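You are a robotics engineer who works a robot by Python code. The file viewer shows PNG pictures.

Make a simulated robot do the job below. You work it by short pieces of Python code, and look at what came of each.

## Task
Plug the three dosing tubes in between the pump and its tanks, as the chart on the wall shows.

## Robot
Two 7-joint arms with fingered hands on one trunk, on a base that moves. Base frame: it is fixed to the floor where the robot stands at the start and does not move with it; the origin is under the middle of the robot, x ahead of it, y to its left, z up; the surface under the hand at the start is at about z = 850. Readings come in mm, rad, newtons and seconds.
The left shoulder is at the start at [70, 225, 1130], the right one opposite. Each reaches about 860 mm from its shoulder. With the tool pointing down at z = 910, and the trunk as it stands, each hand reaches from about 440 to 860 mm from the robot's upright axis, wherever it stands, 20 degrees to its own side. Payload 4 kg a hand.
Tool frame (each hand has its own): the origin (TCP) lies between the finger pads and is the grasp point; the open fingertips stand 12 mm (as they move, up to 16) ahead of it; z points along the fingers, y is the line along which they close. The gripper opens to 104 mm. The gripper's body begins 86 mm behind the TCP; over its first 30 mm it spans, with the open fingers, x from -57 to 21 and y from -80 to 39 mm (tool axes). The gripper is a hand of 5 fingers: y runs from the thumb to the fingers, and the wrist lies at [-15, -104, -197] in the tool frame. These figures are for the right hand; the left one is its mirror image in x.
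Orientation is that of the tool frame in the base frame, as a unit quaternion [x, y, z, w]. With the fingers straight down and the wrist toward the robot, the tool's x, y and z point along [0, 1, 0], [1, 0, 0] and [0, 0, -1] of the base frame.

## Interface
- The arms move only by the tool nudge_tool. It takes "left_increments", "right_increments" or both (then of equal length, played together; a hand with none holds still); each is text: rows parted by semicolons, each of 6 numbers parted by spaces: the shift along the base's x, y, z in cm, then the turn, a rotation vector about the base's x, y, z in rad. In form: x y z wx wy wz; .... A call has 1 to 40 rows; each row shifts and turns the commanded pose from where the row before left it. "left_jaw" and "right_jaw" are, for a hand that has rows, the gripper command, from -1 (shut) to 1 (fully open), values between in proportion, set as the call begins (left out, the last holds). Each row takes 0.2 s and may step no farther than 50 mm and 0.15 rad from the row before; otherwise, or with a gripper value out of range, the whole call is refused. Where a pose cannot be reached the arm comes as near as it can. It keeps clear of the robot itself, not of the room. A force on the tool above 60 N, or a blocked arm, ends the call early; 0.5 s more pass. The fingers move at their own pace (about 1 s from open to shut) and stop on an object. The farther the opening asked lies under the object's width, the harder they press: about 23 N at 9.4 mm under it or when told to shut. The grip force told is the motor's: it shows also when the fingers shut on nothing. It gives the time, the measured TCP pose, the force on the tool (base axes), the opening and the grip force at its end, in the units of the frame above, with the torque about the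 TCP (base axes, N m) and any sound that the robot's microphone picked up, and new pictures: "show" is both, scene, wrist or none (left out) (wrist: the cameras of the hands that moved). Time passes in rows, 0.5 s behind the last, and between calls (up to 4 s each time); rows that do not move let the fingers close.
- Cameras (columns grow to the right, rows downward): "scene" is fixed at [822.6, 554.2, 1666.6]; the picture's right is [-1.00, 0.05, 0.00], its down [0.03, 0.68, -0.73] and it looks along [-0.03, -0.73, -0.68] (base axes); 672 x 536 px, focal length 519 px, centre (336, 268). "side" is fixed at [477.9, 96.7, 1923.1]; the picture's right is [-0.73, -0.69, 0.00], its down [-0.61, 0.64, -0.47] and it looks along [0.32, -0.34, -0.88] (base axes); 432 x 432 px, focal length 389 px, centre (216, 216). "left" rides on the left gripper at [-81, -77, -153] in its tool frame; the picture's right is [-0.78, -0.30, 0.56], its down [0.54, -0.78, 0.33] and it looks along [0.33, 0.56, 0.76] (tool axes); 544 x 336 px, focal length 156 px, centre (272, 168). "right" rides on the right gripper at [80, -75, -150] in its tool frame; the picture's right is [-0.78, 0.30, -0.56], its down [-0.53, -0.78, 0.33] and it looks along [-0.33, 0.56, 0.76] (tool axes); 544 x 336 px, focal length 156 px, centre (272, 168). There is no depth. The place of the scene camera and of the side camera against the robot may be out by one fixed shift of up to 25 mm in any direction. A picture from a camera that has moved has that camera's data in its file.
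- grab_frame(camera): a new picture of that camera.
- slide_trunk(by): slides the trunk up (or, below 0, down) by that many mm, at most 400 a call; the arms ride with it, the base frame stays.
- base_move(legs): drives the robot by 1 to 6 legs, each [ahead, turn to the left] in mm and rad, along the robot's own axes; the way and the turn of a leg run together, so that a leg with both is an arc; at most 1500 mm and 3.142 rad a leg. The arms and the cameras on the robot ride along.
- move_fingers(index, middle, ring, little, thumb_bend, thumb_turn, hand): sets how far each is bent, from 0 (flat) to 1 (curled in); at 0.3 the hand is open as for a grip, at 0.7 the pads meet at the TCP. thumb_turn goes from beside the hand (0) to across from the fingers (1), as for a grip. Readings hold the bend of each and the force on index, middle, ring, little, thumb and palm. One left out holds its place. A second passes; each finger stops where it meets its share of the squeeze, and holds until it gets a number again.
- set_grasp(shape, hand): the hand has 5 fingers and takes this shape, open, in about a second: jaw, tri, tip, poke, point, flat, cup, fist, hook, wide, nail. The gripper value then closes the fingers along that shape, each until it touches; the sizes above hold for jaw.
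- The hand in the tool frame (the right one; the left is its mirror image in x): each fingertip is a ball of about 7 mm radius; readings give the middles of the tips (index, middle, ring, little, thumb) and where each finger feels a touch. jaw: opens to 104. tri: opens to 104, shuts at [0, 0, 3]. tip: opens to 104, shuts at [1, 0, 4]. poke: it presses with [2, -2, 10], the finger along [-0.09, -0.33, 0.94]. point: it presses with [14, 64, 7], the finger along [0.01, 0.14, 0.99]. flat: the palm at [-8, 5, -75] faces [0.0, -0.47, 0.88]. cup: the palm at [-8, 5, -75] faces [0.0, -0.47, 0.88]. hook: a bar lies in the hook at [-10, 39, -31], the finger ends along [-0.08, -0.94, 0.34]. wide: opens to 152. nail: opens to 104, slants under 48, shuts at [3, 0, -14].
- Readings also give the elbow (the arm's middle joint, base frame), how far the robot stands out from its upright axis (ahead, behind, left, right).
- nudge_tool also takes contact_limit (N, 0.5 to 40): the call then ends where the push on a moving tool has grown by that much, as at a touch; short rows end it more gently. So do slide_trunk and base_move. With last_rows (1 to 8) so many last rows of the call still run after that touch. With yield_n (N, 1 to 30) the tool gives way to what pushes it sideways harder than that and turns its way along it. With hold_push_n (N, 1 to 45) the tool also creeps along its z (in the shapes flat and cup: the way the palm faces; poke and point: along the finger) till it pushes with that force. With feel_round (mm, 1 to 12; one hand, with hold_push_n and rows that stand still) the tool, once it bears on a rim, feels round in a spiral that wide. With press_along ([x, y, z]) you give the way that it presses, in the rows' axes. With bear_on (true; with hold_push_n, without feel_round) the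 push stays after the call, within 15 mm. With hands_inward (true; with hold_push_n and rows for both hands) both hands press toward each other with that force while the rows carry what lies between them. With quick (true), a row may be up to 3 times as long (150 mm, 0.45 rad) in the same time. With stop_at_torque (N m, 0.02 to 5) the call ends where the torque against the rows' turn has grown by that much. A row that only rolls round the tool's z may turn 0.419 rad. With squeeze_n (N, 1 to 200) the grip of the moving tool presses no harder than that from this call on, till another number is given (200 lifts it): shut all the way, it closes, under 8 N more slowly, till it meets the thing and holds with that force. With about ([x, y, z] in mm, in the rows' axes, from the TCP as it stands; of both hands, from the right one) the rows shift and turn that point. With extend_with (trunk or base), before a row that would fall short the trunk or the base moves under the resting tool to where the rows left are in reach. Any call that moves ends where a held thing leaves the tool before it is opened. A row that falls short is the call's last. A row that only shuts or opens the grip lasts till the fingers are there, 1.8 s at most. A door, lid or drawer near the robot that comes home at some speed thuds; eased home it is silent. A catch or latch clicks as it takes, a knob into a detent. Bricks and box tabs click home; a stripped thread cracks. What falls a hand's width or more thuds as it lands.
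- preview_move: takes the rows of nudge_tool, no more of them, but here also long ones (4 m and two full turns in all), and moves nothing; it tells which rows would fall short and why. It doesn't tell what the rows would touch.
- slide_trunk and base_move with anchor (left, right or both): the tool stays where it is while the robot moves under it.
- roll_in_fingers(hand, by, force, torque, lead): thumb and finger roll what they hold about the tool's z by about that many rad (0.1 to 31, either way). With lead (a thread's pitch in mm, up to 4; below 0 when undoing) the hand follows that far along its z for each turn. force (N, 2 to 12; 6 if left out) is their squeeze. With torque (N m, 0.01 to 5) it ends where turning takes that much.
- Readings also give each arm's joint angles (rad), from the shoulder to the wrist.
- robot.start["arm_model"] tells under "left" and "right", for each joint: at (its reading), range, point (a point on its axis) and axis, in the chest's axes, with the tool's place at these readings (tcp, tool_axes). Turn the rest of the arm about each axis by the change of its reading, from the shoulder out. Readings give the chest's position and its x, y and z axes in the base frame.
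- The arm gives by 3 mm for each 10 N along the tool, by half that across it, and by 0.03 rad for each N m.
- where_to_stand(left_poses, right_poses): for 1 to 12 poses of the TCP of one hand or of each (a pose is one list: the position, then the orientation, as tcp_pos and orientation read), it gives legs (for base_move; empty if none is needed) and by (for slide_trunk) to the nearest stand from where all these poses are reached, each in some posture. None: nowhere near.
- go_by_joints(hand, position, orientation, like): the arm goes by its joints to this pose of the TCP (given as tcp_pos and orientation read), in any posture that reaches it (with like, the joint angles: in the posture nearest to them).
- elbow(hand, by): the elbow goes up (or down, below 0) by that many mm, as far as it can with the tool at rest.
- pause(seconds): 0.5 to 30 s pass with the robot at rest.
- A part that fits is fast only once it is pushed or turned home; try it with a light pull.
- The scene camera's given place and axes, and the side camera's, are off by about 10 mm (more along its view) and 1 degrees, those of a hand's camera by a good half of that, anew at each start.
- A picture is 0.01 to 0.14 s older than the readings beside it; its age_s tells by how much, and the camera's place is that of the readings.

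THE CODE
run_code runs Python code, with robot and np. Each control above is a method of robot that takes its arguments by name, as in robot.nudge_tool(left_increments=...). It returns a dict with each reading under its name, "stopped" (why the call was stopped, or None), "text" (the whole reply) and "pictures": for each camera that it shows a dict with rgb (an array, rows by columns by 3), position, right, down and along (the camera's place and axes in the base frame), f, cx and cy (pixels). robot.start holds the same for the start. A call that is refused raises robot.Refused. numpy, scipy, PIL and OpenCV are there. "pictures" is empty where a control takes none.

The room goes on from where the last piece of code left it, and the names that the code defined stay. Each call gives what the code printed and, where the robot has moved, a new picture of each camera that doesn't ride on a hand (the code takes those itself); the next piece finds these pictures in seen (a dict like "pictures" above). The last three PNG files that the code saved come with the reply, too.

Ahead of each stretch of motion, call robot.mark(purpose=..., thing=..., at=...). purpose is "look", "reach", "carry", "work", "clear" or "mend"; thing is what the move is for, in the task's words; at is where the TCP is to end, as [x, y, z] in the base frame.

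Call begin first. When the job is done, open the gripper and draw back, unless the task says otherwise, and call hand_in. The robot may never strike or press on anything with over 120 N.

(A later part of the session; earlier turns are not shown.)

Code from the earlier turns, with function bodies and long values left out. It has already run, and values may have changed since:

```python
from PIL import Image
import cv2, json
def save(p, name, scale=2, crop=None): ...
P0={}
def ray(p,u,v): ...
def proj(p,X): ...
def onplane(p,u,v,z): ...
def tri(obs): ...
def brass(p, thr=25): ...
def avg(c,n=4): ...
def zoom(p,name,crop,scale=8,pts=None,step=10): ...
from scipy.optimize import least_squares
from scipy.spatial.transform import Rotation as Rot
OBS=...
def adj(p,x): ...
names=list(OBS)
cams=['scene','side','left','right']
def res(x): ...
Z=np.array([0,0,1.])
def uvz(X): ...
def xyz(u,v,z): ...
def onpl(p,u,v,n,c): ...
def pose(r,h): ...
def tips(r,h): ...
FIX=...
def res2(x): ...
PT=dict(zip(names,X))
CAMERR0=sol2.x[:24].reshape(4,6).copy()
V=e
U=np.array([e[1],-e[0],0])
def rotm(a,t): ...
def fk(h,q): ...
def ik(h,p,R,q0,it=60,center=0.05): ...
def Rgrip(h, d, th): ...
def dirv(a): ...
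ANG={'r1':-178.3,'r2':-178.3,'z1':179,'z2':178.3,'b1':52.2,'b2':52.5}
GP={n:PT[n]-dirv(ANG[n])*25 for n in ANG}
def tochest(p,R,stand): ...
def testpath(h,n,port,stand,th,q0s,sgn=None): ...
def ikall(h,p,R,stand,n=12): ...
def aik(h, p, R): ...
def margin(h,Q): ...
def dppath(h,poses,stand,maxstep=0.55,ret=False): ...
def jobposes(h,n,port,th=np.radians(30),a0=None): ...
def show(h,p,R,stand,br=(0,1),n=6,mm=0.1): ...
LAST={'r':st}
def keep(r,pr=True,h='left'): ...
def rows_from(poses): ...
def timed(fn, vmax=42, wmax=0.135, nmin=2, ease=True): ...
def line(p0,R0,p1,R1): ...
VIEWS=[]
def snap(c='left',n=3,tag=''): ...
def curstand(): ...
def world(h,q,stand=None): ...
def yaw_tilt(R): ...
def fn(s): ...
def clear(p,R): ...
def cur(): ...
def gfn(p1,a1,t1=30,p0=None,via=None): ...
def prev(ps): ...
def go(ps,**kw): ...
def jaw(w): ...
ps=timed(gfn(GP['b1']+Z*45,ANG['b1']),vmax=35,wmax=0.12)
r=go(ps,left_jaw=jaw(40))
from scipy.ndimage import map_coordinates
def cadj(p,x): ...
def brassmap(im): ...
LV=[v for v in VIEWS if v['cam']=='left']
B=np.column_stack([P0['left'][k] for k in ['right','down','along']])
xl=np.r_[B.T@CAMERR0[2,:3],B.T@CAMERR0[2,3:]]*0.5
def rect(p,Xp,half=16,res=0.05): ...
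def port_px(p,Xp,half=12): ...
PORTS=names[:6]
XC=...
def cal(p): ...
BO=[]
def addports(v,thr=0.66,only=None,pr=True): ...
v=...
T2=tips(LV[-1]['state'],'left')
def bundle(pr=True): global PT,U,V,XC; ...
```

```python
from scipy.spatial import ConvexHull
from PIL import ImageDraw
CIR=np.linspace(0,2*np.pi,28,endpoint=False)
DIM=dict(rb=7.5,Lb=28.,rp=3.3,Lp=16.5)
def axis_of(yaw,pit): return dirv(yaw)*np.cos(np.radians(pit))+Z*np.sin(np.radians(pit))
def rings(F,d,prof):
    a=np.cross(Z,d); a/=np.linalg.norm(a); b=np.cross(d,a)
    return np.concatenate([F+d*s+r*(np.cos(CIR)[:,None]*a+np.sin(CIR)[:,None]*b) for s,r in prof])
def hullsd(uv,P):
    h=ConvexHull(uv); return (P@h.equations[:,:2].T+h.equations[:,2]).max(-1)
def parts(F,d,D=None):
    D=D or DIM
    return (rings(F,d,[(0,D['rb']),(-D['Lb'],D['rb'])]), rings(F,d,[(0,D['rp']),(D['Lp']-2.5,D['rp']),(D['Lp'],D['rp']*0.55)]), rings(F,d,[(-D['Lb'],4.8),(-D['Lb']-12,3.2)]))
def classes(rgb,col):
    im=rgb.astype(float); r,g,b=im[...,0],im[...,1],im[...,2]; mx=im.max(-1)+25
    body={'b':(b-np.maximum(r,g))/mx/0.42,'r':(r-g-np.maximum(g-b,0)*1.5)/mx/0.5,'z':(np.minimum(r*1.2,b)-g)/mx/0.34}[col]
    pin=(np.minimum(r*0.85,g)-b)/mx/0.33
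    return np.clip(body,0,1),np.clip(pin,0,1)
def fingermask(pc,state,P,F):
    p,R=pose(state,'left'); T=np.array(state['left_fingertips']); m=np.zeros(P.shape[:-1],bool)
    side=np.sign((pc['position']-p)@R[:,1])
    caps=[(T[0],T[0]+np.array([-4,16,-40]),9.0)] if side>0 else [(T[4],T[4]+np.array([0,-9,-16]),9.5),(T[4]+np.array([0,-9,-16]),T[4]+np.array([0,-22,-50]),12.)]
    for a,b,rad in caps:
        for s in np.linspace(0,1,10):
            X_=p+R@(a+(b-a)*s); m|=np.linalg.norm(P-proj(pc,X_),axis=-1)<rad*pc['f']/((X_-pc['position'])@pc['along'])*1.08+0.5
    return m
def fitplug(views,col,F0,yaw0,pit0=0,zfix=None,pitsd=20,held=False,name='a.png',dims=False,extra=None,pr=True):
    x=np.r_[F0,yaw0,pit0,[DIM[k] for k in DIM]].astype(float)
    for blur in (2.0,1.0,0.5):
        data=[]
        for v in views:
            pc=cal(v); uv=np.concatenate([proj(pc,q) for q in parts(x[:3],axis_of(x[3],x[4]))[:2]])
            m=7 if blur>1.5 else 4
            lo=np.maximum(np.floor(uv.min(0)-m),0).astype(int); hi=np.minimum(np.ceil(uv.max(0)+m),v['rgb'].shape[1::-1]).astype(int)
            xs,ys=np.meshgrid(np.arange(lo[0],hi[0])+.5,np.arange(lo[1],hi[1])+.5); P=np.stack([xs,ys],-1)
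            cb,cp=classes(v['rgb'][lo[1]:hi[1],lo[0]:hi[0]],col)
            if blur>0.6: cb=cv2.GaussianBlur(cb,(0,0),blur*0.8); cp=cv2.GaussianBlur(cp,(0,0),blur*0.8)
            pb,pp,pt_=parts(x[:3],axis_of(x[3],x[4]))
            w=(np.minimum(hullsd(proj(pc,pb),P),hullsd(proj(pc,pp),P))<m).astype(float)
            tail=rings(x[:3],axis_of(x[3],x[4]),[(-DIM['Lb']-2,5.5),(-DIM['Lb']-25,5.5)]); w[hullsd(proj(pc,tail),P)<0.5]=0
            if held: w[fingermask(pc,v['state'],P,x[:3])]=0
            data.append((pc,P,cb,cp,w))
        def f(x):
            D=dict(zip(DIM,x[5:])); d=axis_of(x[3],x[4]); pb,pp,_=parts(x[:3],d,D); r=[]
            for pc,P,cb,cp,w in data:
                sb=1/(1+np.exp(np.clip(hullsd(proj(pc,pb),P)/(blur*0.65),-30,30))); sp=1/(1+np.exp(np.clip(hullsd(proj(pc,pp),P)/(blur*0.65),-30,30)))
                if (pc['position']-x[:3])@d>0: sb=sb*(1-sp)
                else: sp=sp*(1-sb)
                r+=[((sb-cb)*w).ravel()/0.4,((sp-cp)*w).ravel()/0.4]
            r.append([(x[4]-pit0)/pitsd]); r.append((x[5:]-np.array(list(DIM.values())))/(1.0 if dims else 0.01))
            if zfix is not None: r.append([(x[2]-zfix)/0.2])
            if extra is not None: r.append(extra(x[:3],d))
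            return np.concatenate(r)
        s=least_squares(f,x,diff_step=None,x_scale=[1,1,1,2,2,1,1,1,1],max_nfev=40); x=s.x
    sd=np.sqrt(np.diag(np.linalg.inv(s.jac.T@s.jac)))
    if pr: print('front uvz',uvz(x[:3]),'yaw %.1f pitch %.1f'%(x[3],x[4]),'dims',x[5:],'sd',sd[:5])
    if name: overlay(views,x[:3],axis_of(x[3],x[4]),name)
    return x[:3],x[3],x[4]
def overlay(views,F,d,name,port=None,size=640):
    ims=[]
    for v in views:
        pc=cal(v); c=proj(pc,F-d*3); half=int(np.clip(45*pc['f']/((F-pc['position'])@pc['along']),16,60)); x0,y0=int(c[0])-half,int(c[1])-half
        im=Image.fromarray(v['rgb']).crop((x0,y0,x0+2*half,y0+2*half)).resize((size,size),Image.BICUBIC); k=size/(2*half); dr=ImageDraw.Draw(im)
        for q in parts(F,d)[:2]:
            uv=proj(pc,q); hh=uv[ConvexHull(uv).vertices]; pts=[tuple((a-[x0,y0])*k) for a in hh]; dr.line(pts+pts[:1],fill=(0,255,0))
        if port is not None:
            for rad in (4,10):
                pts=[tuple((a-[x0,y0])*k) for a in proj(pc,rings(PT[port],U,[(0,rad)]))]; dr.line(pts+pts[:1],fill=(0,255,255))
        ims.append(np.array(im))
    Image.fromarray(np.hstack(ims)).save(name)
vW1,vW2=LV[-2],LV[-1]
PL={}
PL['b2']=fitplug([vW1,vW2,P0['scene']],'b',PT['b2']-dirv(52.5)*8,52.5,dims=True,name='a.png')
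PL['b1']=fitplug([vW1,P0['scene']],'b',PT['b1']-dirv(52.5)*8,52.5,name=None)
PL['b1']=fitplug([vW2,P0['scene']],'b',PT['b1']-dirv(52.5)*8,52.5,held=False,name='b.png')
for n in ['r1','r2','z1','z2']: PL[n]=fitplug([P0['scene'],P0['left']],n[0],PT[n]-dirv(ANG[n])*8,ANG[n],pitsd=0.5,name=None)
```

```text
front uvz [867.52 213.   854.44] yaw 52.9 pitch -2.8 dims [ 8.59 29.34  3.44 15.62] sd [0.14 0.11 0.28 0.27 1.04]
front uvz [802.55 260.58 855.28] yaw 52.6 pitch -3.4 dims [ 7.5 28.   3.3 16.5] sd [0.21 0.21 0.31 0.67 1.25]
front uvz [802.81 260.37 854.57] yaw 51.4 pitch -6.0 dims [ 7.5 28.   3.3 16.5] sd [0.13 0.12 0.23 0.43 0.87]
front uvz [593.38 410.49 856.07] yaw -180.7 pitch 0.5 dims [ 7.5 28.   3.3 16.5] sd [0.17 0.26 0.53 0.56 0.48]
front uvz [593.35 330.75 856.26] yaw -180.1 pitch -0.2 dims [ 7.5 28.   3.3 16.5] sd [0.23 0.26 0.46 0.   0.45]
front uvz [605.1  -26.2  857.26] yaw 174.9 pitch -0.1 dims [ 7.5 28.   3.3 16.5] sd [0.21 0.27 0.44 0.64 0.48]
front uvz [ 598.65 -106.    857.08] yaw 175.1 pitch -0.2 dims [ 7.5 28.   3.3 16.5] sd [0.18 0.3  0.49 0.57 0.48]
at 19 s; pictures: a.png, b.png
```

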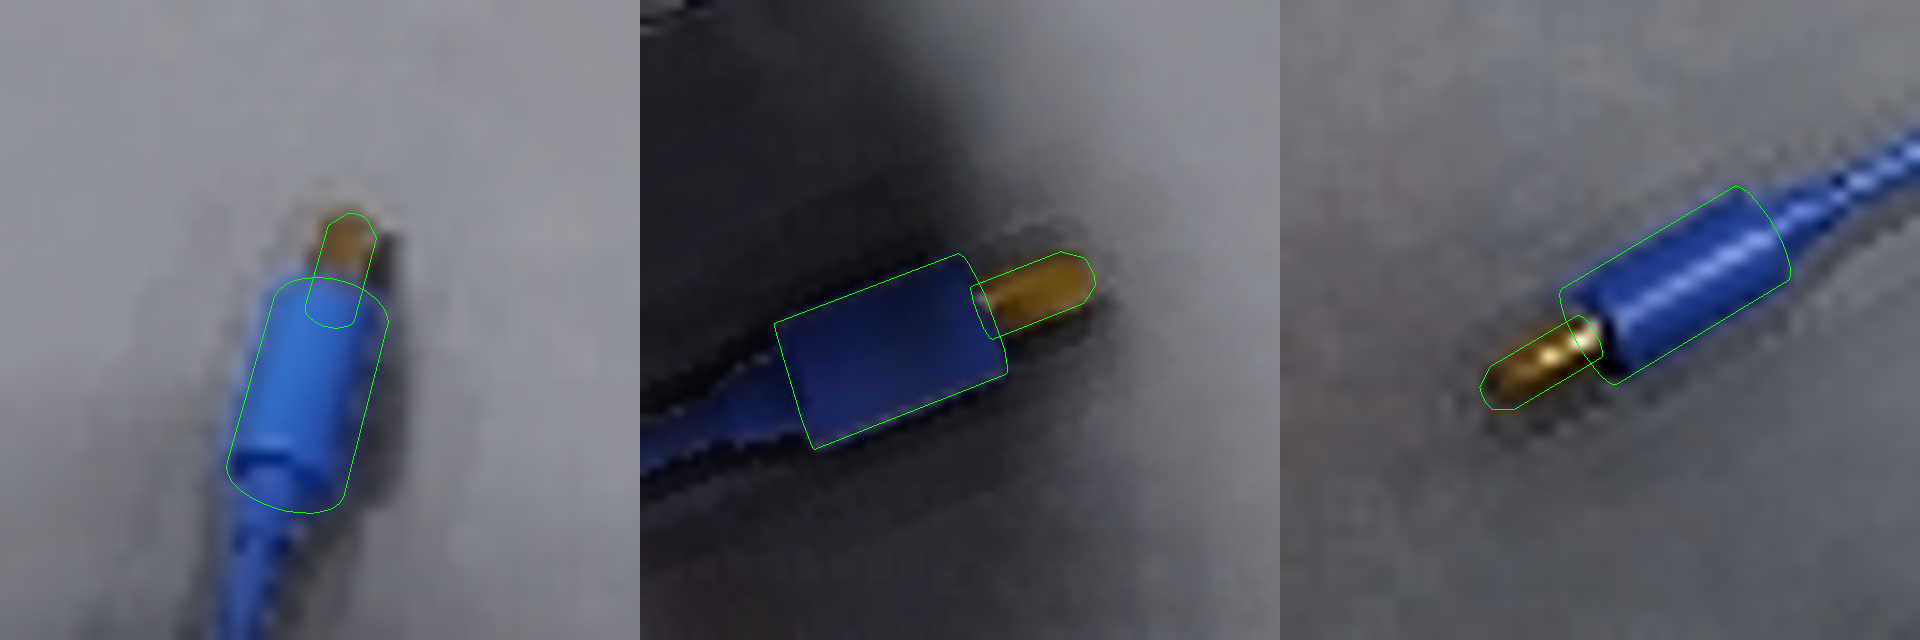

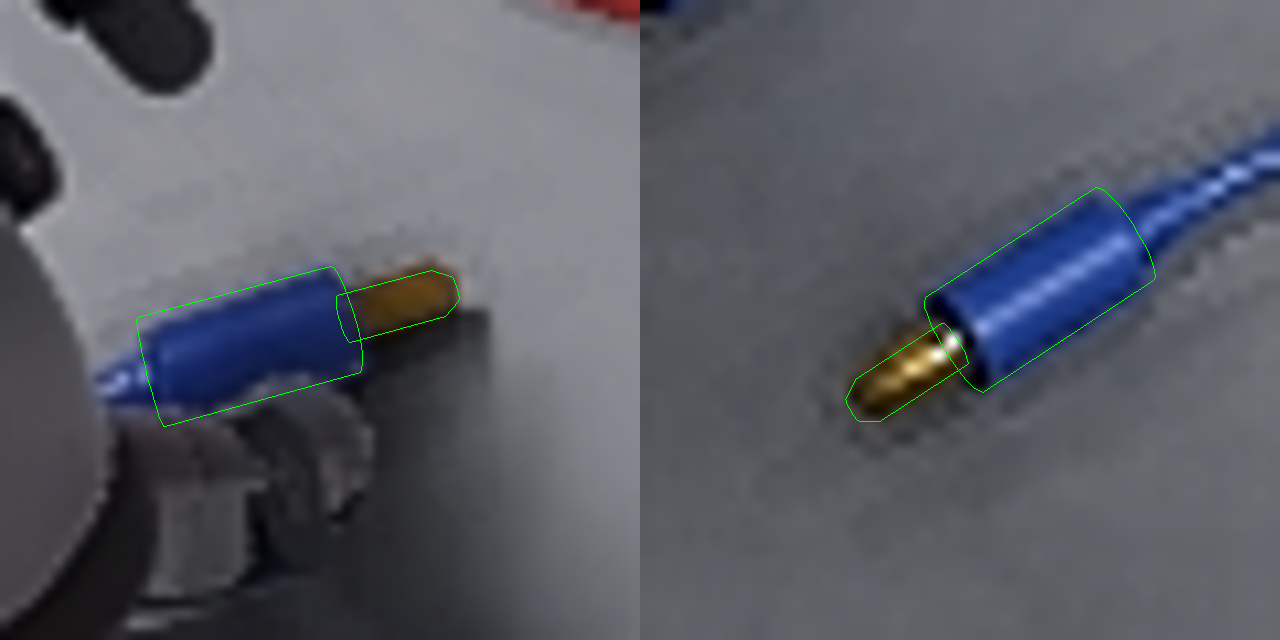

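```python
DIM.update(rb=8.2,Lb=28.6,rp=3.45,Lp=15.8)
F,yw,pt_=PL['b1']=fitplug([vW1,vW2,P0['scene']],'b',PL['b1'][0],52.5,pitsd=0.5,name=None)
def grip_tcp(F,yw,zc,back=17.5,t=30):
    R=Rgrip('left',dirv(yw),np.radians(t)); g=F-dirv(yw)*back; g[2]=zc
    return g-R@np.array([-0.4,-0.4,3.6])
pG=grip_tcp(F,yw,852.5); print(uvz(pG))
p,R=cur(); print(uvz(p))
f=gfn(pG,yw,via=[pG+Z*25])
ps=timed(f,vmax=5,ease=False); print(len(ps))
r=go(ps,contact_limit=2.5)
print(r['text'][:600]); print(uvz(tips(r,'left')))
v=snap('left',tag='b1 down'); zoom(v,'a.png',(230,150,330,240),10)
```

```text
front uvz [803.04 260.63 854.9 ] yaw 51.8 pitch -1.2 dims [ 8.2  28.6   3.45 15.8 ] sd [0.12 0.11 0.2  0.38 0.42]
[790.57 245.44 855.42]
[791.75 246.73 897.6 ]
10
t 21.6 stop stopped in row 9 (left hand): the force on the tool changed by as much as was asked; the commanded pose now lies on the row's line, as far along as the tool got | uvz [790.3 245.8 862.9] F(uvz) [-0.5  0.5  0.2] w 41.3 g 0.1 q [ 0.29  0.05  0.58  1.39 -0.92 -1.84  2.48] elb [ 492.   90. 1019.]
time: 21.6
left_tcp_pos: [827.2, -26.2, 862.9]
left_orientation: [-0.271, 0.927, 0.072, 0.248]
left_contact_force: [-0.3, 0.6, 0.2]
left_ft_torque: [-0.03, 0.01, 0.02]
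left_grip_width: 41.3
left_grasp_force: 0.1
left_shape: tip
left_bend: [0.54, 0.93, 0.95, 0.96, 0.54, 1.0]
left_finger forces: [0.0, 0.0, 0.0, 0.1, 0.7, 0.0]
left_fingertips: [[0.1, 27.1, 4.6], [8.8, -3.5, -46.7], [25.2, -7.0, -53.9], [35.5, -8.4, -61.6], [0.8, -27.9, 3.3]]
left_touch: [-, -, -, -, [5.5, -29.9, 11.3]]
left_joint angles: [0.291, 0.049, 0.583, 1.388, -0.916, -1.845, 2.484]
left_elbow: [494.1, -75.7, 1019.1]
right_
[[770.39 264.33 858.84]
 [773.81 219.38 898.98]
 [765.51 203.24 897.04]
 [758.69 192.36 898.57]
 [812.75 229.24 859.67]]
at 22 s; pictures: scene, side, a.png
```

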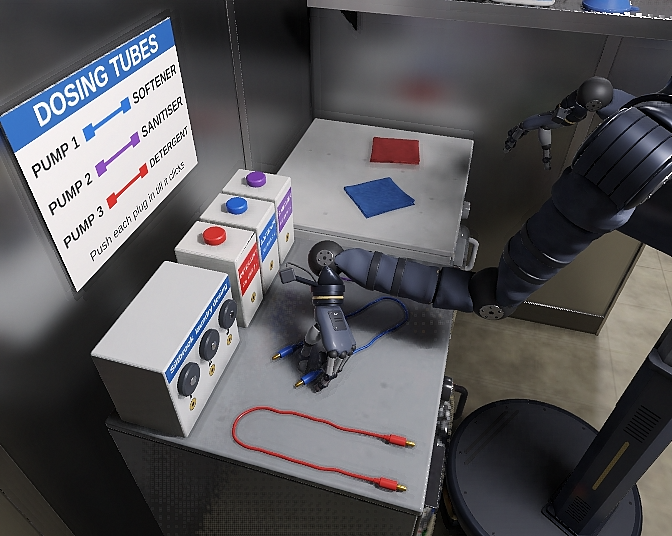

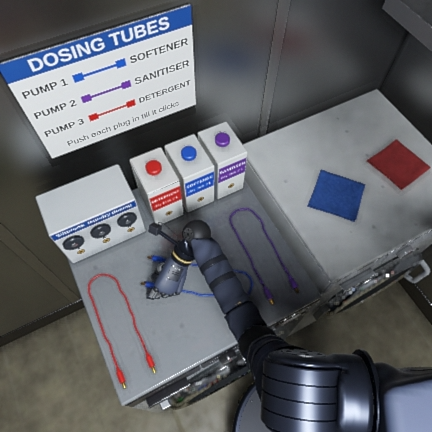

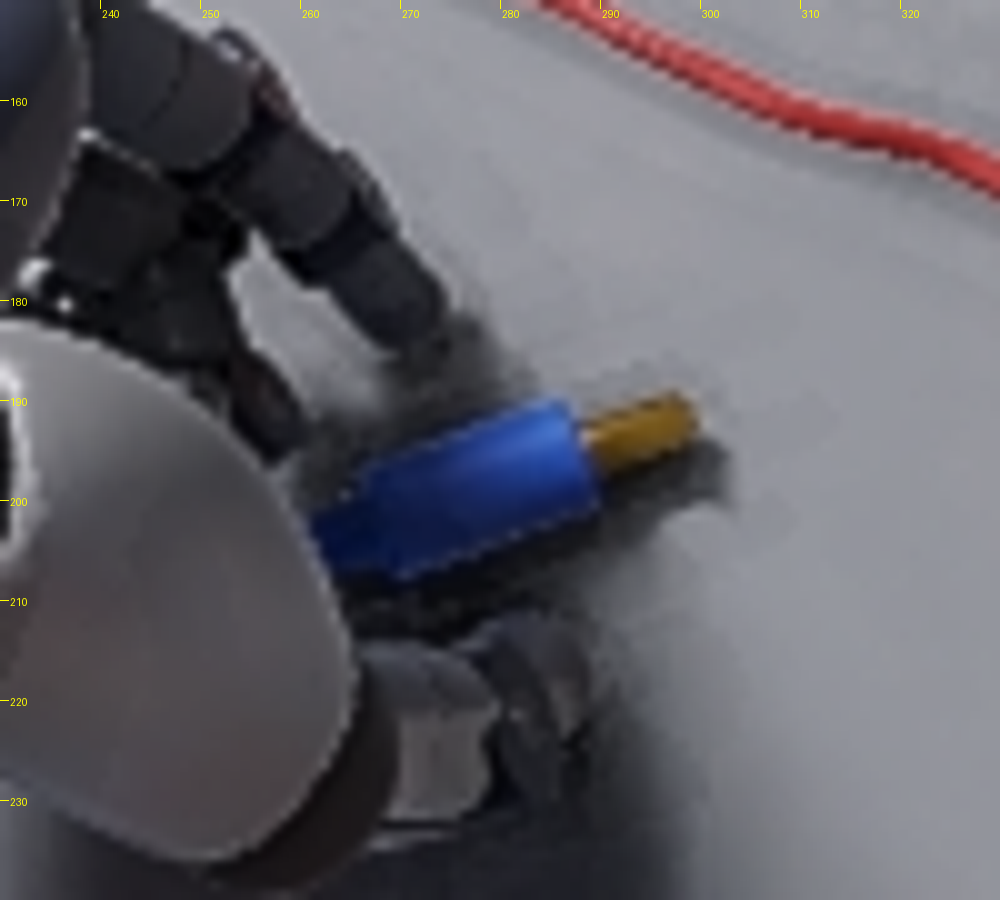

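```python
robot.mark(purpose='reach',thing='blue dosing tube, first plug',at=list(map(float,cur()[0])))
r=keep(robot.nudge_tool(left_increments='0 0 0 0 0 0',left_jaw=-1))
print(r['left_fingertips'],r['left_finger forces'],r.get('left_touch'))
v=snap('left',tag='b1 grip'); zoom(v,'a.png',(230,150,330,240),10)
```

```text
t 23.7 stop None | uvz [789.9 245.8 863.2] F(uvz) [ 0.3 -0.2  0.7] w 10.9 g 10.1 q [ 0.29  0.05  0.58  1.39 -0.92 -1.85  2.48] elb [ 492.   90. 1019.]
[[-1.0, 11.3, 3.9], [8.4, -3.8, -52.3], [25.1, -7.2, -59.9], [35.9, -7.0, -66.1], [-0.5, -11.9, 2.6]] [9.4, 0.0, 0.1, 0.1, 9.0, 0.0] [[0.6, 7.2, 4.4], None, None, None, [1.0, -7.4, 3.3]]
at 24 s; pictures: scene, side, a.png
```

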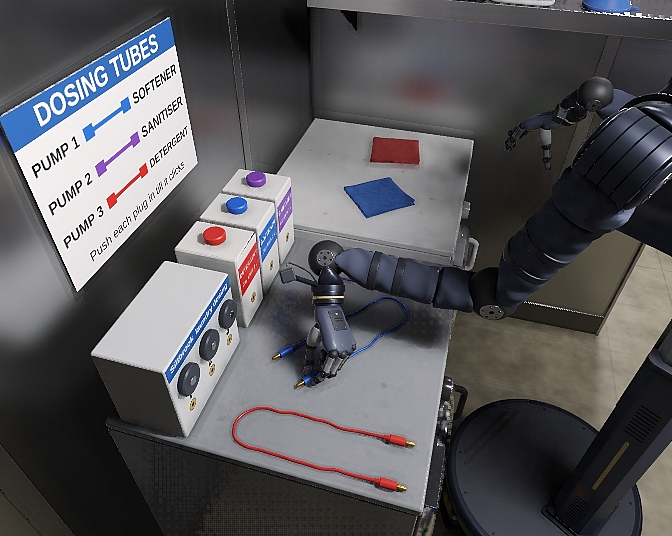

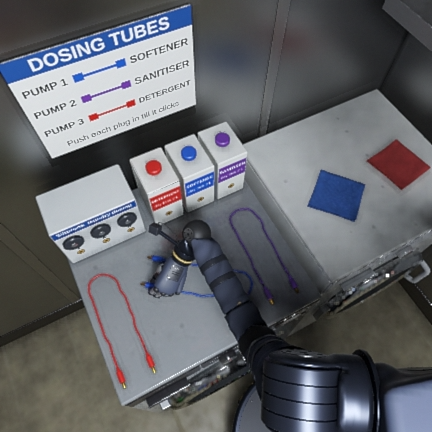

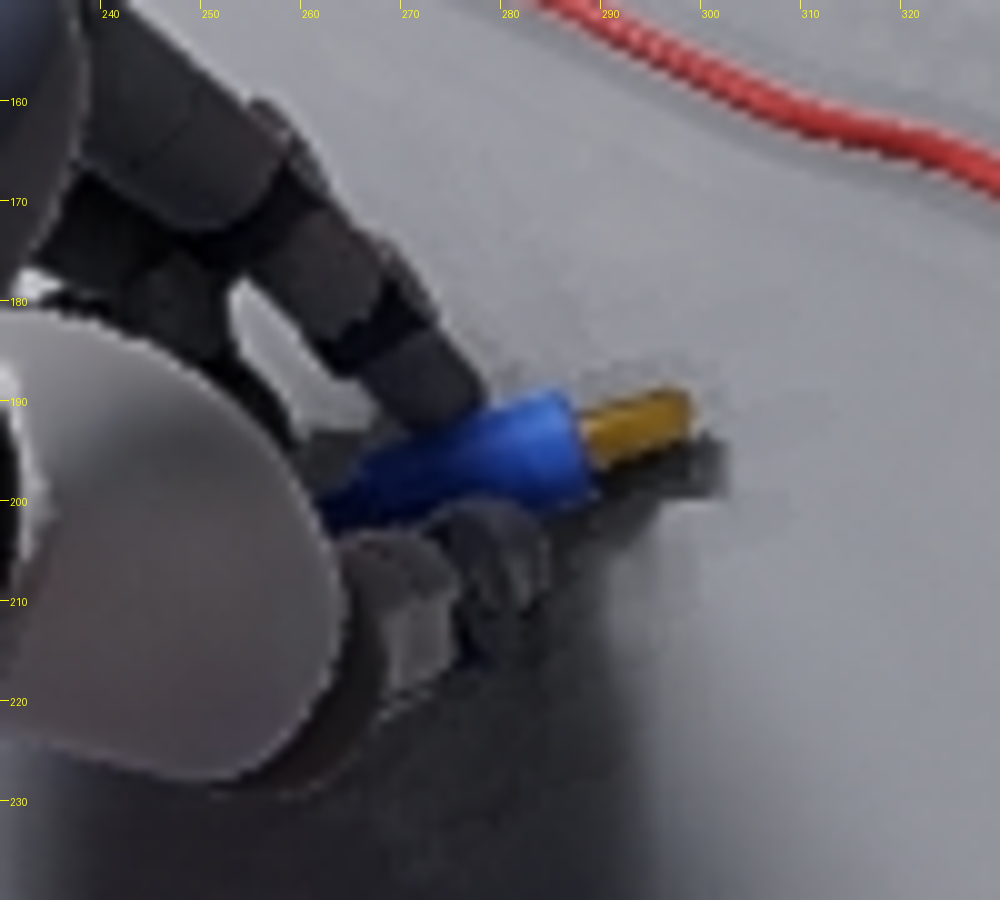

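```python
vd=[v for v in VIEWS if v['tag']=='b1 down'][0]; addports(vd)
ZP=[900.2,0.6]
def bundle(pr=True):
    global PT,XC,U,V
    vs=[]
    for o in BO:
        if o[0]['cam']=='left' and not any(o[0] is w for w in vs): vs.append(o[0])
    vi={id(w):i for i,w in enumerate(vs)}
    allv={id(o[0]):o[0] for o in BO}; nP=len(names)
    def f(x):
        Xs=dict(zip(names,x[24:24+3*nP].reshape(-1,3))); dv=x[24+3*nP:].reshape(-1,6); r=[]
        Cs={k:cadj(w,x[6*cams.index(w['cam']):][:6]+(dv[vi[k]] if k in vi else 0)) for k,w in allv.items()}
        for w,n,uv,s in BO: r+=list((proj(Cs[id(w)],Xs[n] if isinstance(n,str) else n)-uv)/s)
        for i,c in enumerate(cams):
            s=(15,0.015) if i<2 else (4,0.008)
            r+=list(x[6*i:6*i+3]/s[0])+list(x[6*i+3:6*i+6]/s[1])
        r+=list((dv/np.array([.5,.5,.5,.0015,.0015,.0015])).ravel())
        A=np.array([Xs[n] for n in names]); r+=list((A[6:,2]-858.2)/0.8)+list((A[:6,2]-A[:6,2].mean())/0.2)+[(A[:6,2].mean()-ZP[0])/ZP[1]]
        e=A[0]-A[5]; nn=np.array([e[1],-e[0],0]); nn/=np.linalg.norm(nn); r+=list((A[:6]@nn-(A[:6]@nn).mean())/0.3)
        return np.array(r)
    x0=np.r_[np.concatenate([XC[c] for c in cams]),np.array([PT[n] for n in names]).ravel(),np.zeros(6*len(vs))]
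    s=least_squares(f,x0,loss='soft_l1',x_scale='jac')
    for i,c in enumerate(cams): XC[c]=s.x[6*i:6*i+6]
    PT=dict(zip(names,s.x[24:24+3*nP].reshape(-1,3)))
    e=PT['p1']-PT['tZ']; e[2]=0; V=e/np.linalg.norm(e); U=np.array([V[1],-V[0],0])
    sd=np.sqrt(np.diag(np.linalg.inv(s.jac.T@s.jac)))
    if pr:
        print('ang',np.degrees(np.arctan2(U[1],U[0])),'rms',np.sqrt(np.mean(s.fun[:2*len(BO)]**2)))
        for n in names[:6]+['b1']: print(n,uvz(PT[n]))
        print('left',np.round(XC['left'],4).tolist(),'sd',np.round(sd[12:18],4).tolist(),'sd p1',sd[24:27])
        for w,d in zip(vs,s.x[24+3*nP:].reshape(-1,6)): print('  ',w['tag'],np.round(d[:3],1),np.round(d[3:]*1000,1))
    return s
s=bundle()
Fd=fitplug([vW1,vW2,vd,P0['scene']],'b',PL['b1'][0],52.5,name='a.png')
vg=VIEWS[-1]
Fg=fitplug([vg],'b',Fd[0],52.5,zfix=858,pitsd=0.3,held=True,name='b.png')
p,R=cur(); print('in tool',R.T@(Fg[0]-p),R.T@axis_of(Fg[1],Fg[2]),yaw_tilt(R))
```

```text
left b1 down [('p1', 0.95, [-1.0, 0.2]), ('p2', 0.98, [-1.0, 0.2]), ('p3', 0.79, [-1.2, 0.2])]
ang -19.032649846117 rms 0.37390927870221796
p1 [958.8  384.18 899.59]
p2 [958.77 309.43 899.62]
p3 [958.87 234.56 899.65]
tD [958.77 114.58 899.61]
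tS [958.81   9.73 899.62]
tZ [958.8  -95.08 899.62]
b1 [808.55 266.58 858.47]
left [-3.1207, -0.7436, -9.3424, -0.0016, -0.0003, -0.0126] sd [0.9024, 0.8872, 1.0604, 0.0021, 0.0022, 0.003] sd p1 [0.92 1.   0.77]
   start [ 0.  -0.4 -0. ] [ 1.1  0.1 -0.3]
   up [-0.1  0.   0. ] [-0.4 -1.  -0.3]
   W1 [ 0.3  0.2 -0.2] [-0.6  1.3  0.2]
   W2 [-0.6  0.5 -0.1] [-0.4 -0.2  0.4]
   b1 down [ 0.2 -0.3  0.2] [ 0.4  0.  -0.3]
front uvz [803.64 258.99 856.16] yaw 53.1 pitch -5.0 dims [ 8.2  28.6   3.45 15.8 ] sd [0.09 0.09 0.19 0.31 0.64]
front uvz [802.9  258.99 858.01] yaw 51.3 pitch -0.1 dims [ 8.2  28.6   3.45 15.8 ] sd [0.13 0.15 0.2  0.52 0.3 ]
in tool [-13.82  -1.3   13.95] [-0.87 -0.01  0.5 ] (np.float64(51.61002420854278), np.float64(29.939606936177785))
at 24 s; pictures: b.png
```

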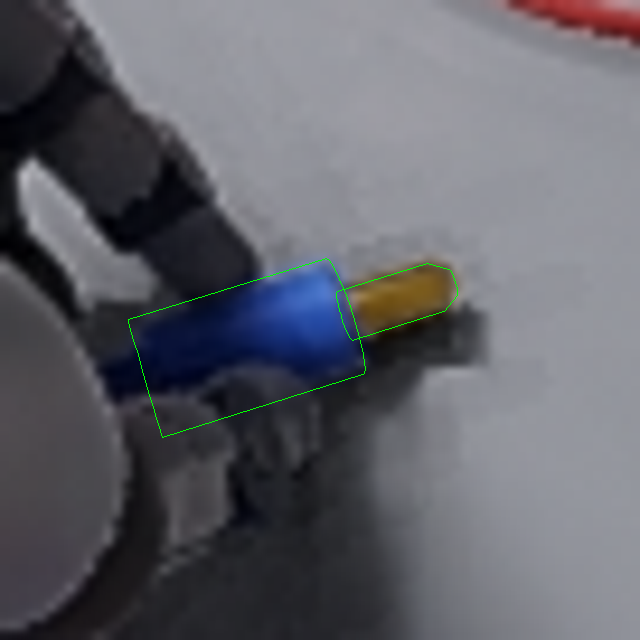

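```python
HOLD={'F':R.T@(Fg[0]-p),'d':R.T@axis_of(Fg[1],Fg[2])}
def target(port,gap,t=30):
    # hand pose that puts the held plug on the port's axis, pin tip 'gap' before the face
    R0=Rgrip('left',U,np.radians(t)); d=R0@HOLD['d']; ax=np.cross(d,U); ang=np.arctan2(np.linalg.norm(ax),d@U)
    Rn=Rot.from_rotvec(ax/(np.linalg.norm(ax)+1e-12)*ang).as_matrix()@R0
    return PT[port]-U*(gap+DIM['Lp'])-Rn@HOLD['F'],Rn
def with_end(fn,R1):
    w=Rot.from_matrix(R1@fn(1.)[1].T).as_rotvec()
    return lambda s:(fn(s)[0],Rot.from_rotvec(w*s).as_matrix()@fn(s)[1])
def slow_start(fn,first=(6,12),**kw):
    ps=timed(fn,**kw); return ps
p,R=cur(); p1,R1=target('p1',12)
fn=with_end(gfn(p1,0,via=[p+Z*55,p1-U*45+Z*5]),R1)
ps=timed(fn,vmax=22,wmax=0.10); print(len(ps),[round(np.linalg.norm(b[0]-a[0])) for a,b in zip(ps,ps[1:])])
robot.mark(purpose='carry',thing='blue dosing tube, plug to pump port 1',at=list(map(float,p1)))
r=go(ps)
print(r['left_fingertips'],r['left_finger forces'],r.get('left_touch'))
def look(port,col,name='a.png',side=False):
    vl=snap('left',tag='at '+port); vs=snap('scene',tag='at '+port); vv=[vl,vs]+([snap('side',tag='at '+port)] if side else [])
    p,R=cur(); F=p+R@HOLD['F']; d=R@HOLD['d']
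    F,yw,pit=fitplug(vv,col,F,np.degrees(np.arctan2(d@V,d@U)),np.degrees(np.arcsin(d[2])),held=True,name=None)
    d=axis_of(yw,pit); overlay(vv,F,d,name,port=port)
    print('tip - port (uvz)',uvz(F+d*DIM['Lp']-PT[port]),'in tool',R.T@(F-p),R.T@d,'was',HOLD['F'],HOLD['d'])
    return F,d,vv
F,d,vv=look('p1','b'); save(vv[0],'b.png',2.5)
```

```text
14 [6, 12, 17, 20, 20, 20, 20, 20, 20, 20, 19, 12, 5]
t 26.8 stop None | uvz [912.6 386.2 901.5] F(uvz) [-0.2 -0.6 -0.1] w 11.0 g 10.0 q [ 0.04  0.45  0.65  1.4  -0.33 -1.21  1.74] elb [ 494.  240. 1035.]
[[-1.0, 11.3, 3.9], [7.8, -2.6, -59.3], [24.7, -3.6, -66.5], [36.6, -4.7, -70.3], [-2.1, -12.1, 2.6]] [8.5, 0.0, 0.0, 0.0, 8.3, 0.1] [[-0.8, 7.0, 3.2], None, None, None, [-1.4, -6.9, 3.2]]
front uvz [932.51 388.46 893.99] yaw 4.6 pitch 17.1 dims [ 8.2  28.6   3.45 15.8 ] sd [0.13 0.1  0.21 0.46 0.82]
tip - port (uvz) [-11.23   5.48  -0.96] in tool [-13.4    1.98  16.51] [-0.97  0.07  0.23] was [-13.82  -1.3   13.95] [-0.87 -0.01  0.5 ]
at 27 s; pictures: scene, side, a.png, b.png
```

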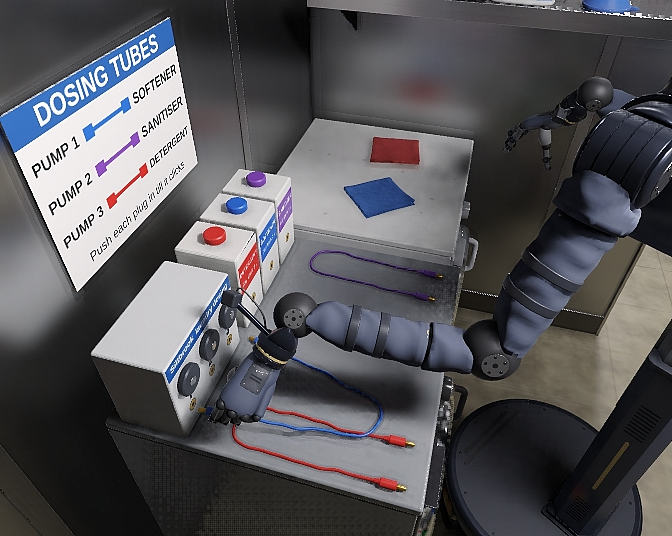

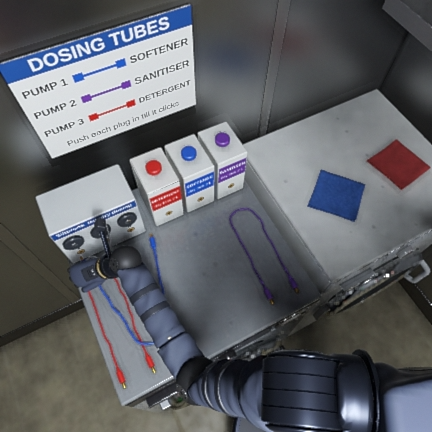

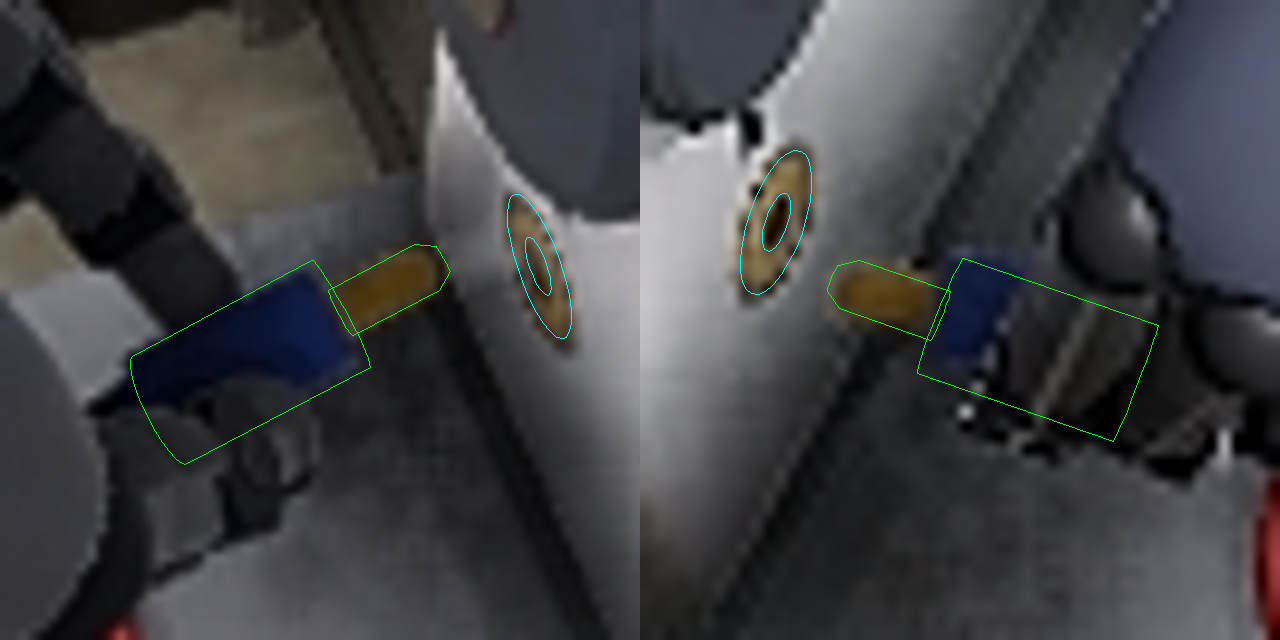

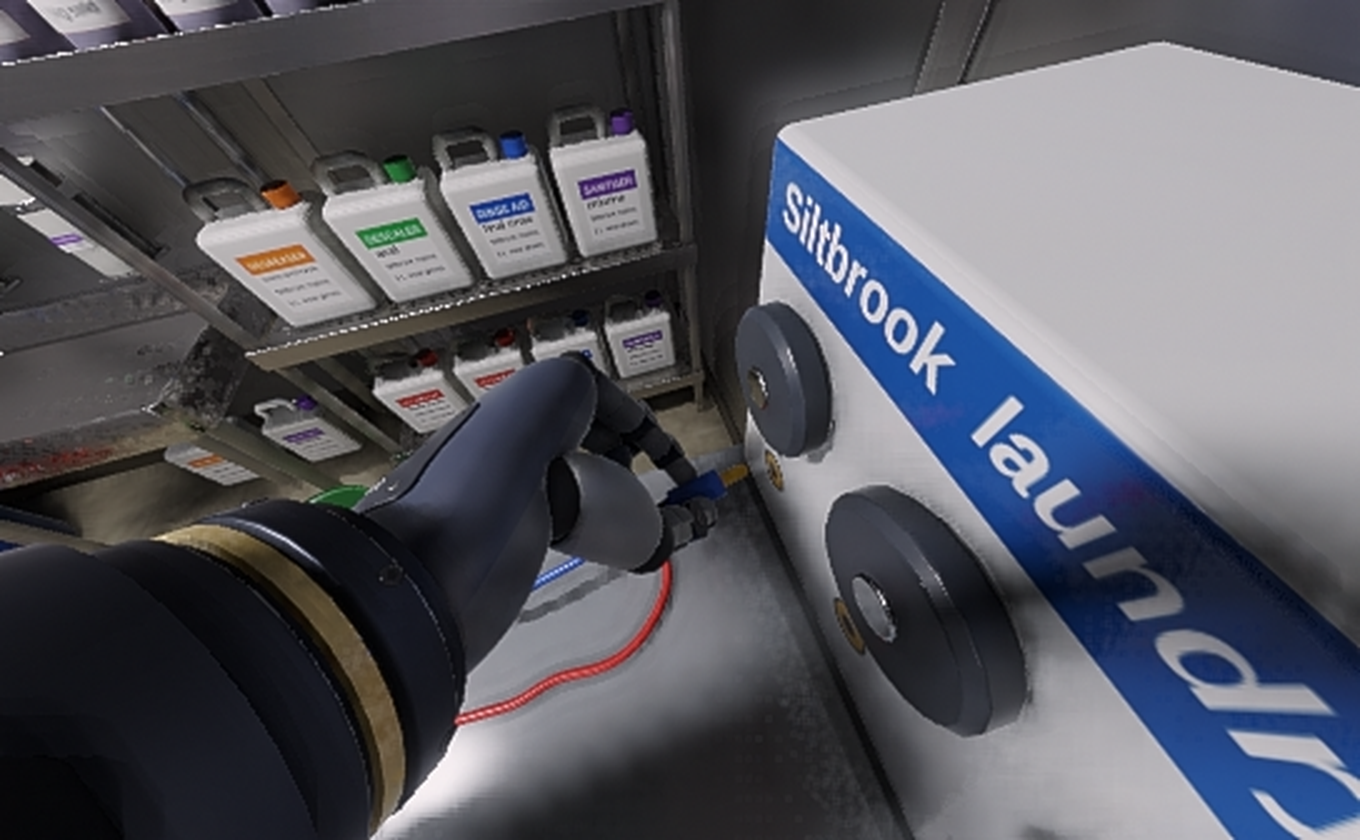

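```python
def fingermask(pc,state,P,F):
    p,R=pose(state,'left'); T=np.array(state['left_fingertips']); m=np.zeros(P.shape[:-1],bool)
    side=np.sign((pc['position']-p)@R[:,1])
    caps=[(T[0],T[0]+np.array([-3,16,-20]),9.5),(T[0]+np.array([-3,16,-20]),T[0]+np.array([-6,28,-42]),12.),(T[0]+np.array([12,16,-25]),T[0]+np.array([40,16,-35]),14.)] if side>0 else [(T[4],T[4]+np.array([0,-9,-16]),10.),(T[4]+np.array([0,-9,-16]),T[4]+np.array([0,-22,-50]),12.)]
    for a,b,rad in caps:
        for s in np.linspace(0,1,10):
            X_=p+R@(a+(b-a)*s); m|=np.linalg.norm(P-proj(pc,X_),axis=-1)<rad*pc['f']/((X_-pc['position'])@pc['along'])*1.08+0.5
    return m
def gripcon(state,sy=0.4,sh=1.0):
    p,R=pose(state,'left'); T=np.array(state['left_fingertips']); tc=state.get('left_touch')
    c=(T[0]+T[4])/2
    if tc and tc[0] is not None and tc[4] is not None:
        ct=(np.array(tc[0])+np.array(tc[4]))/2; c=np.array([c[0],ct[1],ct[2]])
    cw=p+R@c
    def ex(F,d):
        e=(F+d*((cw-F)@d))-cw; y=R[:,1]; h=np.cross(d,y)
        return [e@y/sy*3,(e@h+0.5)/sh*3]
    return ex
p,R=cur()
for vs_ in ([vv[0],vv[1]],[vv[0]],[vv[1]]):
    F_,yw,pit=fitplug(vs_,'b',F,3,5,held=True,extra=gripcon(LAST['r']),name='a.png' if len(vs_)==2 else None); d_=axis_of(yw,pit)
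    print('   tip-port',uvz(F_+d_*DIM['Lp']-PT['p1']),'tool',R.T@(F_-p))
for v in vv: print(port_px(cal(v),PT['p1'],half=4))
vside=snap('side'); zoom(vside,'b.png',(50,225,130,305),12)
zoom(vv[1],'c.png',(180,380,260,440),14)
```

```text
front uvz [930.68 387.89 896.21] yaw 6.5 pitch 1.5 dims [ 8.19 28.6   3.45 15.8 ] sd [0.13 0.1  0.2  0.39 0.76]
   tip-port [-12.42   5.5   -2.97] tool [-12.93   1.44  13.67]
front uvz [930.56 387.15 897.96] yaw 5.2 pitch 2.6 dims [ 8.2  28.6   3.45 15.8 ] sd [0.16 0.25 0.53 0.88 1.81]
   tip-port [-12.52   4.39  -0.92] tool [-13.7    0.71  12.09]
front uvz [930.57 390.94 901.46] yaw 16.3 pitch 13.1 dims [ 8.2  28.6   3.45 15.8 ] sd [0.2  0.18 0.27 0.55 0.38]
   tip-port [-13.46  11.07   5.47] tool [-15.5    4.53   9.11]
(array([309.55, 188.  ]), 0.7721431255340576, array([-0.4, -0.8]))
(array([192.92, 404.06]), 0.8332080841064453, array([0.4, 0.6]))
at 27 s; pictures: a.png, b.png, c.png
```

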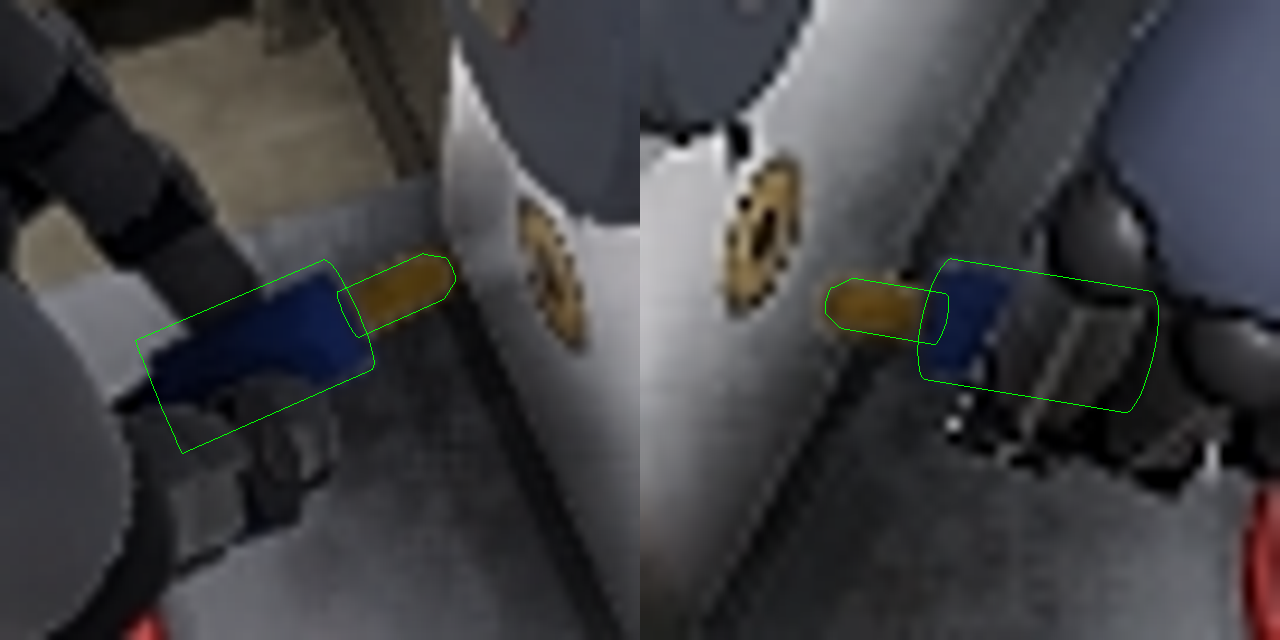

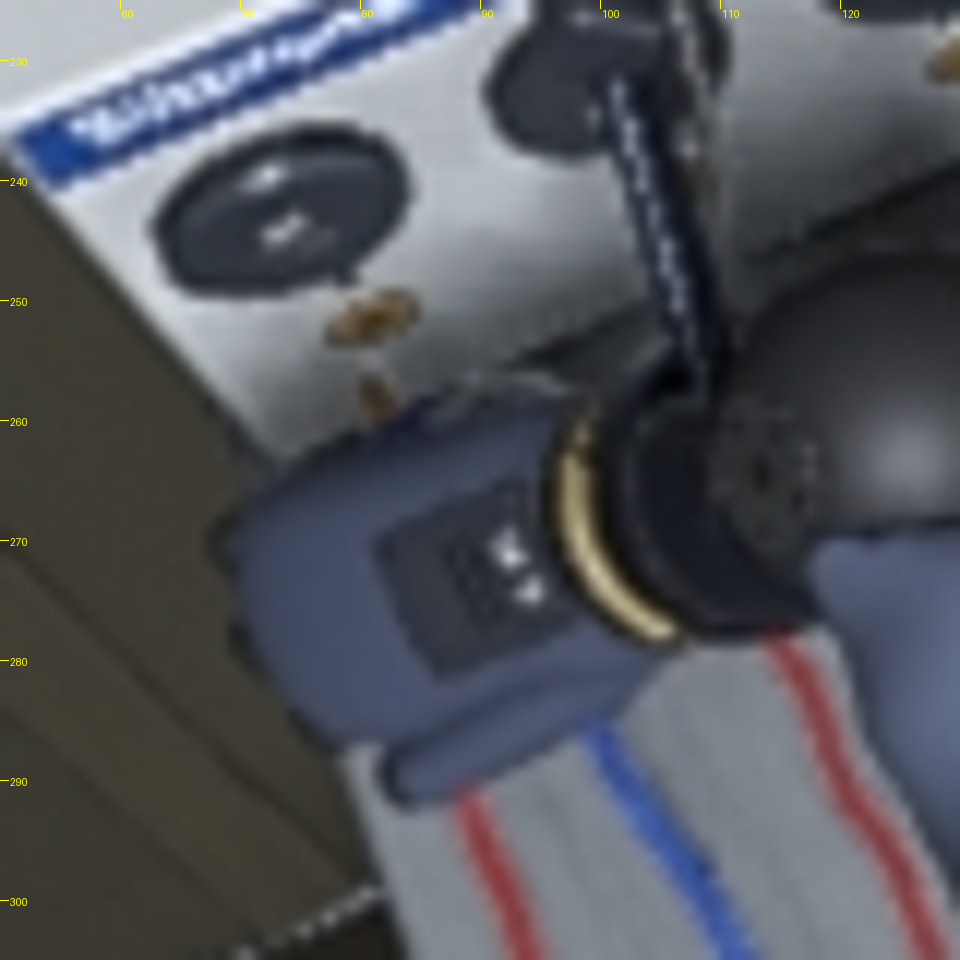

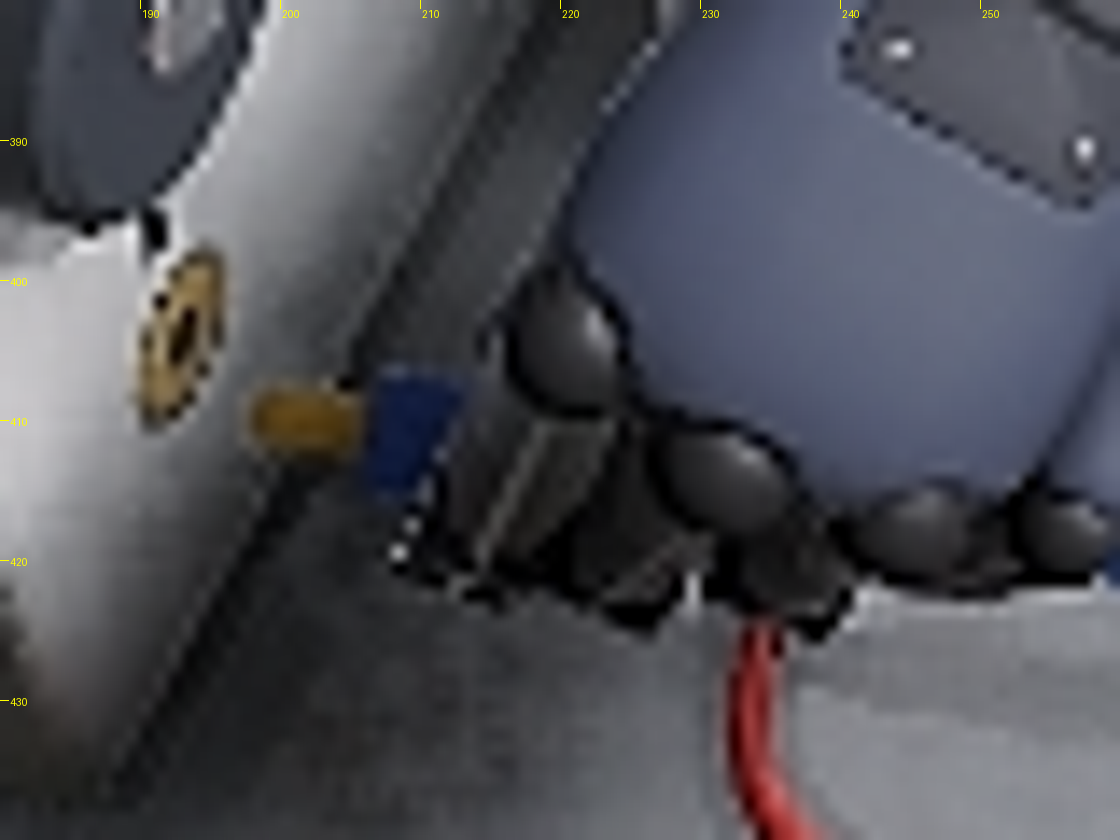

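```python
def cal(p):
    q=cadj(p,XC[p['cam']])
    if 'shift' in p: q['position']=q['position']+p['shift']
    return q
def local(v,port,thr=0.68,half=4):
    v.pop('shift',None); uv,sc,off=port_px(cal(v),PT[port],half=half)
    if sc>thr: v['shift']=-(off[0]*V+off[1]*Z)
    return round(sc,2),off.tolist()
def measure(vv,port,col,name='a.png',loc=True):
    if loc: print('port match',[local(v,port) for v in vv])
    p,R=cur(); F=p+R@HOLD['F']; d=R@HOLD['d']
    F,yw,pit=fitplug(vv,col,F,np.degrees(np.arctan2(d@V,d@U)),np.degrees(np.arcsin(d[2])),held=True,name=None,extra=gripcon(LAST['r']))
    d=axis_of(yw,pit); overlay(vv,F,d,name,port=port)
    print('tip - port (uvz)',uvz(F+d*DIM['Lp']-PT[port]),'in tool',R.T@(F-p),R.T@d,'was',HOLD['F'],HOLD['d'])
    HOLD.update(F=R.T@(F-p),d=R.T@d)
    return F,d
def look(port,col,name='a.png',loc=True):
    vv=[snap('left',tag='at '+port),snap('scene',tag='at '+port)]
    F,d=measure(vv,port,col,name,loc); return F,d,vv
F,d=measure(vv,'p1','b')
print('side tip',proj(cal(vside),F+d*DIM['Lp']),proj(cal(vside),PT['p1']))
def align(port,gap,vmax=5,wmax=0.05):
    p,R=cur(); d=R@HOLD['d']; ax=np.cross(d,U); ang=np.arctan2(np.linalg.norm(ax),d@U); w=ax/(np.linalg.norm(ax)+1e-12)*ang
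    tipt=HOLD['F']+HOLD['d']*DIM['Lp']; t0=p+R@tipt; t1=PT[port]-U*gap
    def fn(s):
        Rs=Rot.from_rotvec(w*s).as_matrix()@R; return t0+(t1-t0)*s-Rs@tipt,Rs
    return timed(fn,vmax=vmax,wmax=wmax,ease=False)
```

```text
port match [(0.77, [-0.4, -0.8]), (0.83, [0.4, 0.6])]
front uvz [930.59 388.18 896.76] yaw 7.4 pitch 2.5 dims [ 8.19 28.6   3.45 15.8 ] sd [0.13 0.1  0.2  0.39 0.75]
tip - port (uvz) [-12.56   6.04  -2.14] in tool [-13.13   1.74  13.15] [-0.88  0.12  0.46] was [-13.82  -1.3   13.95] [-0.87 -0.01  0.5 ]
side tip [ 80.62 256.58] [ 81.05 251.65]
at 27 s; pictures: a.png
```

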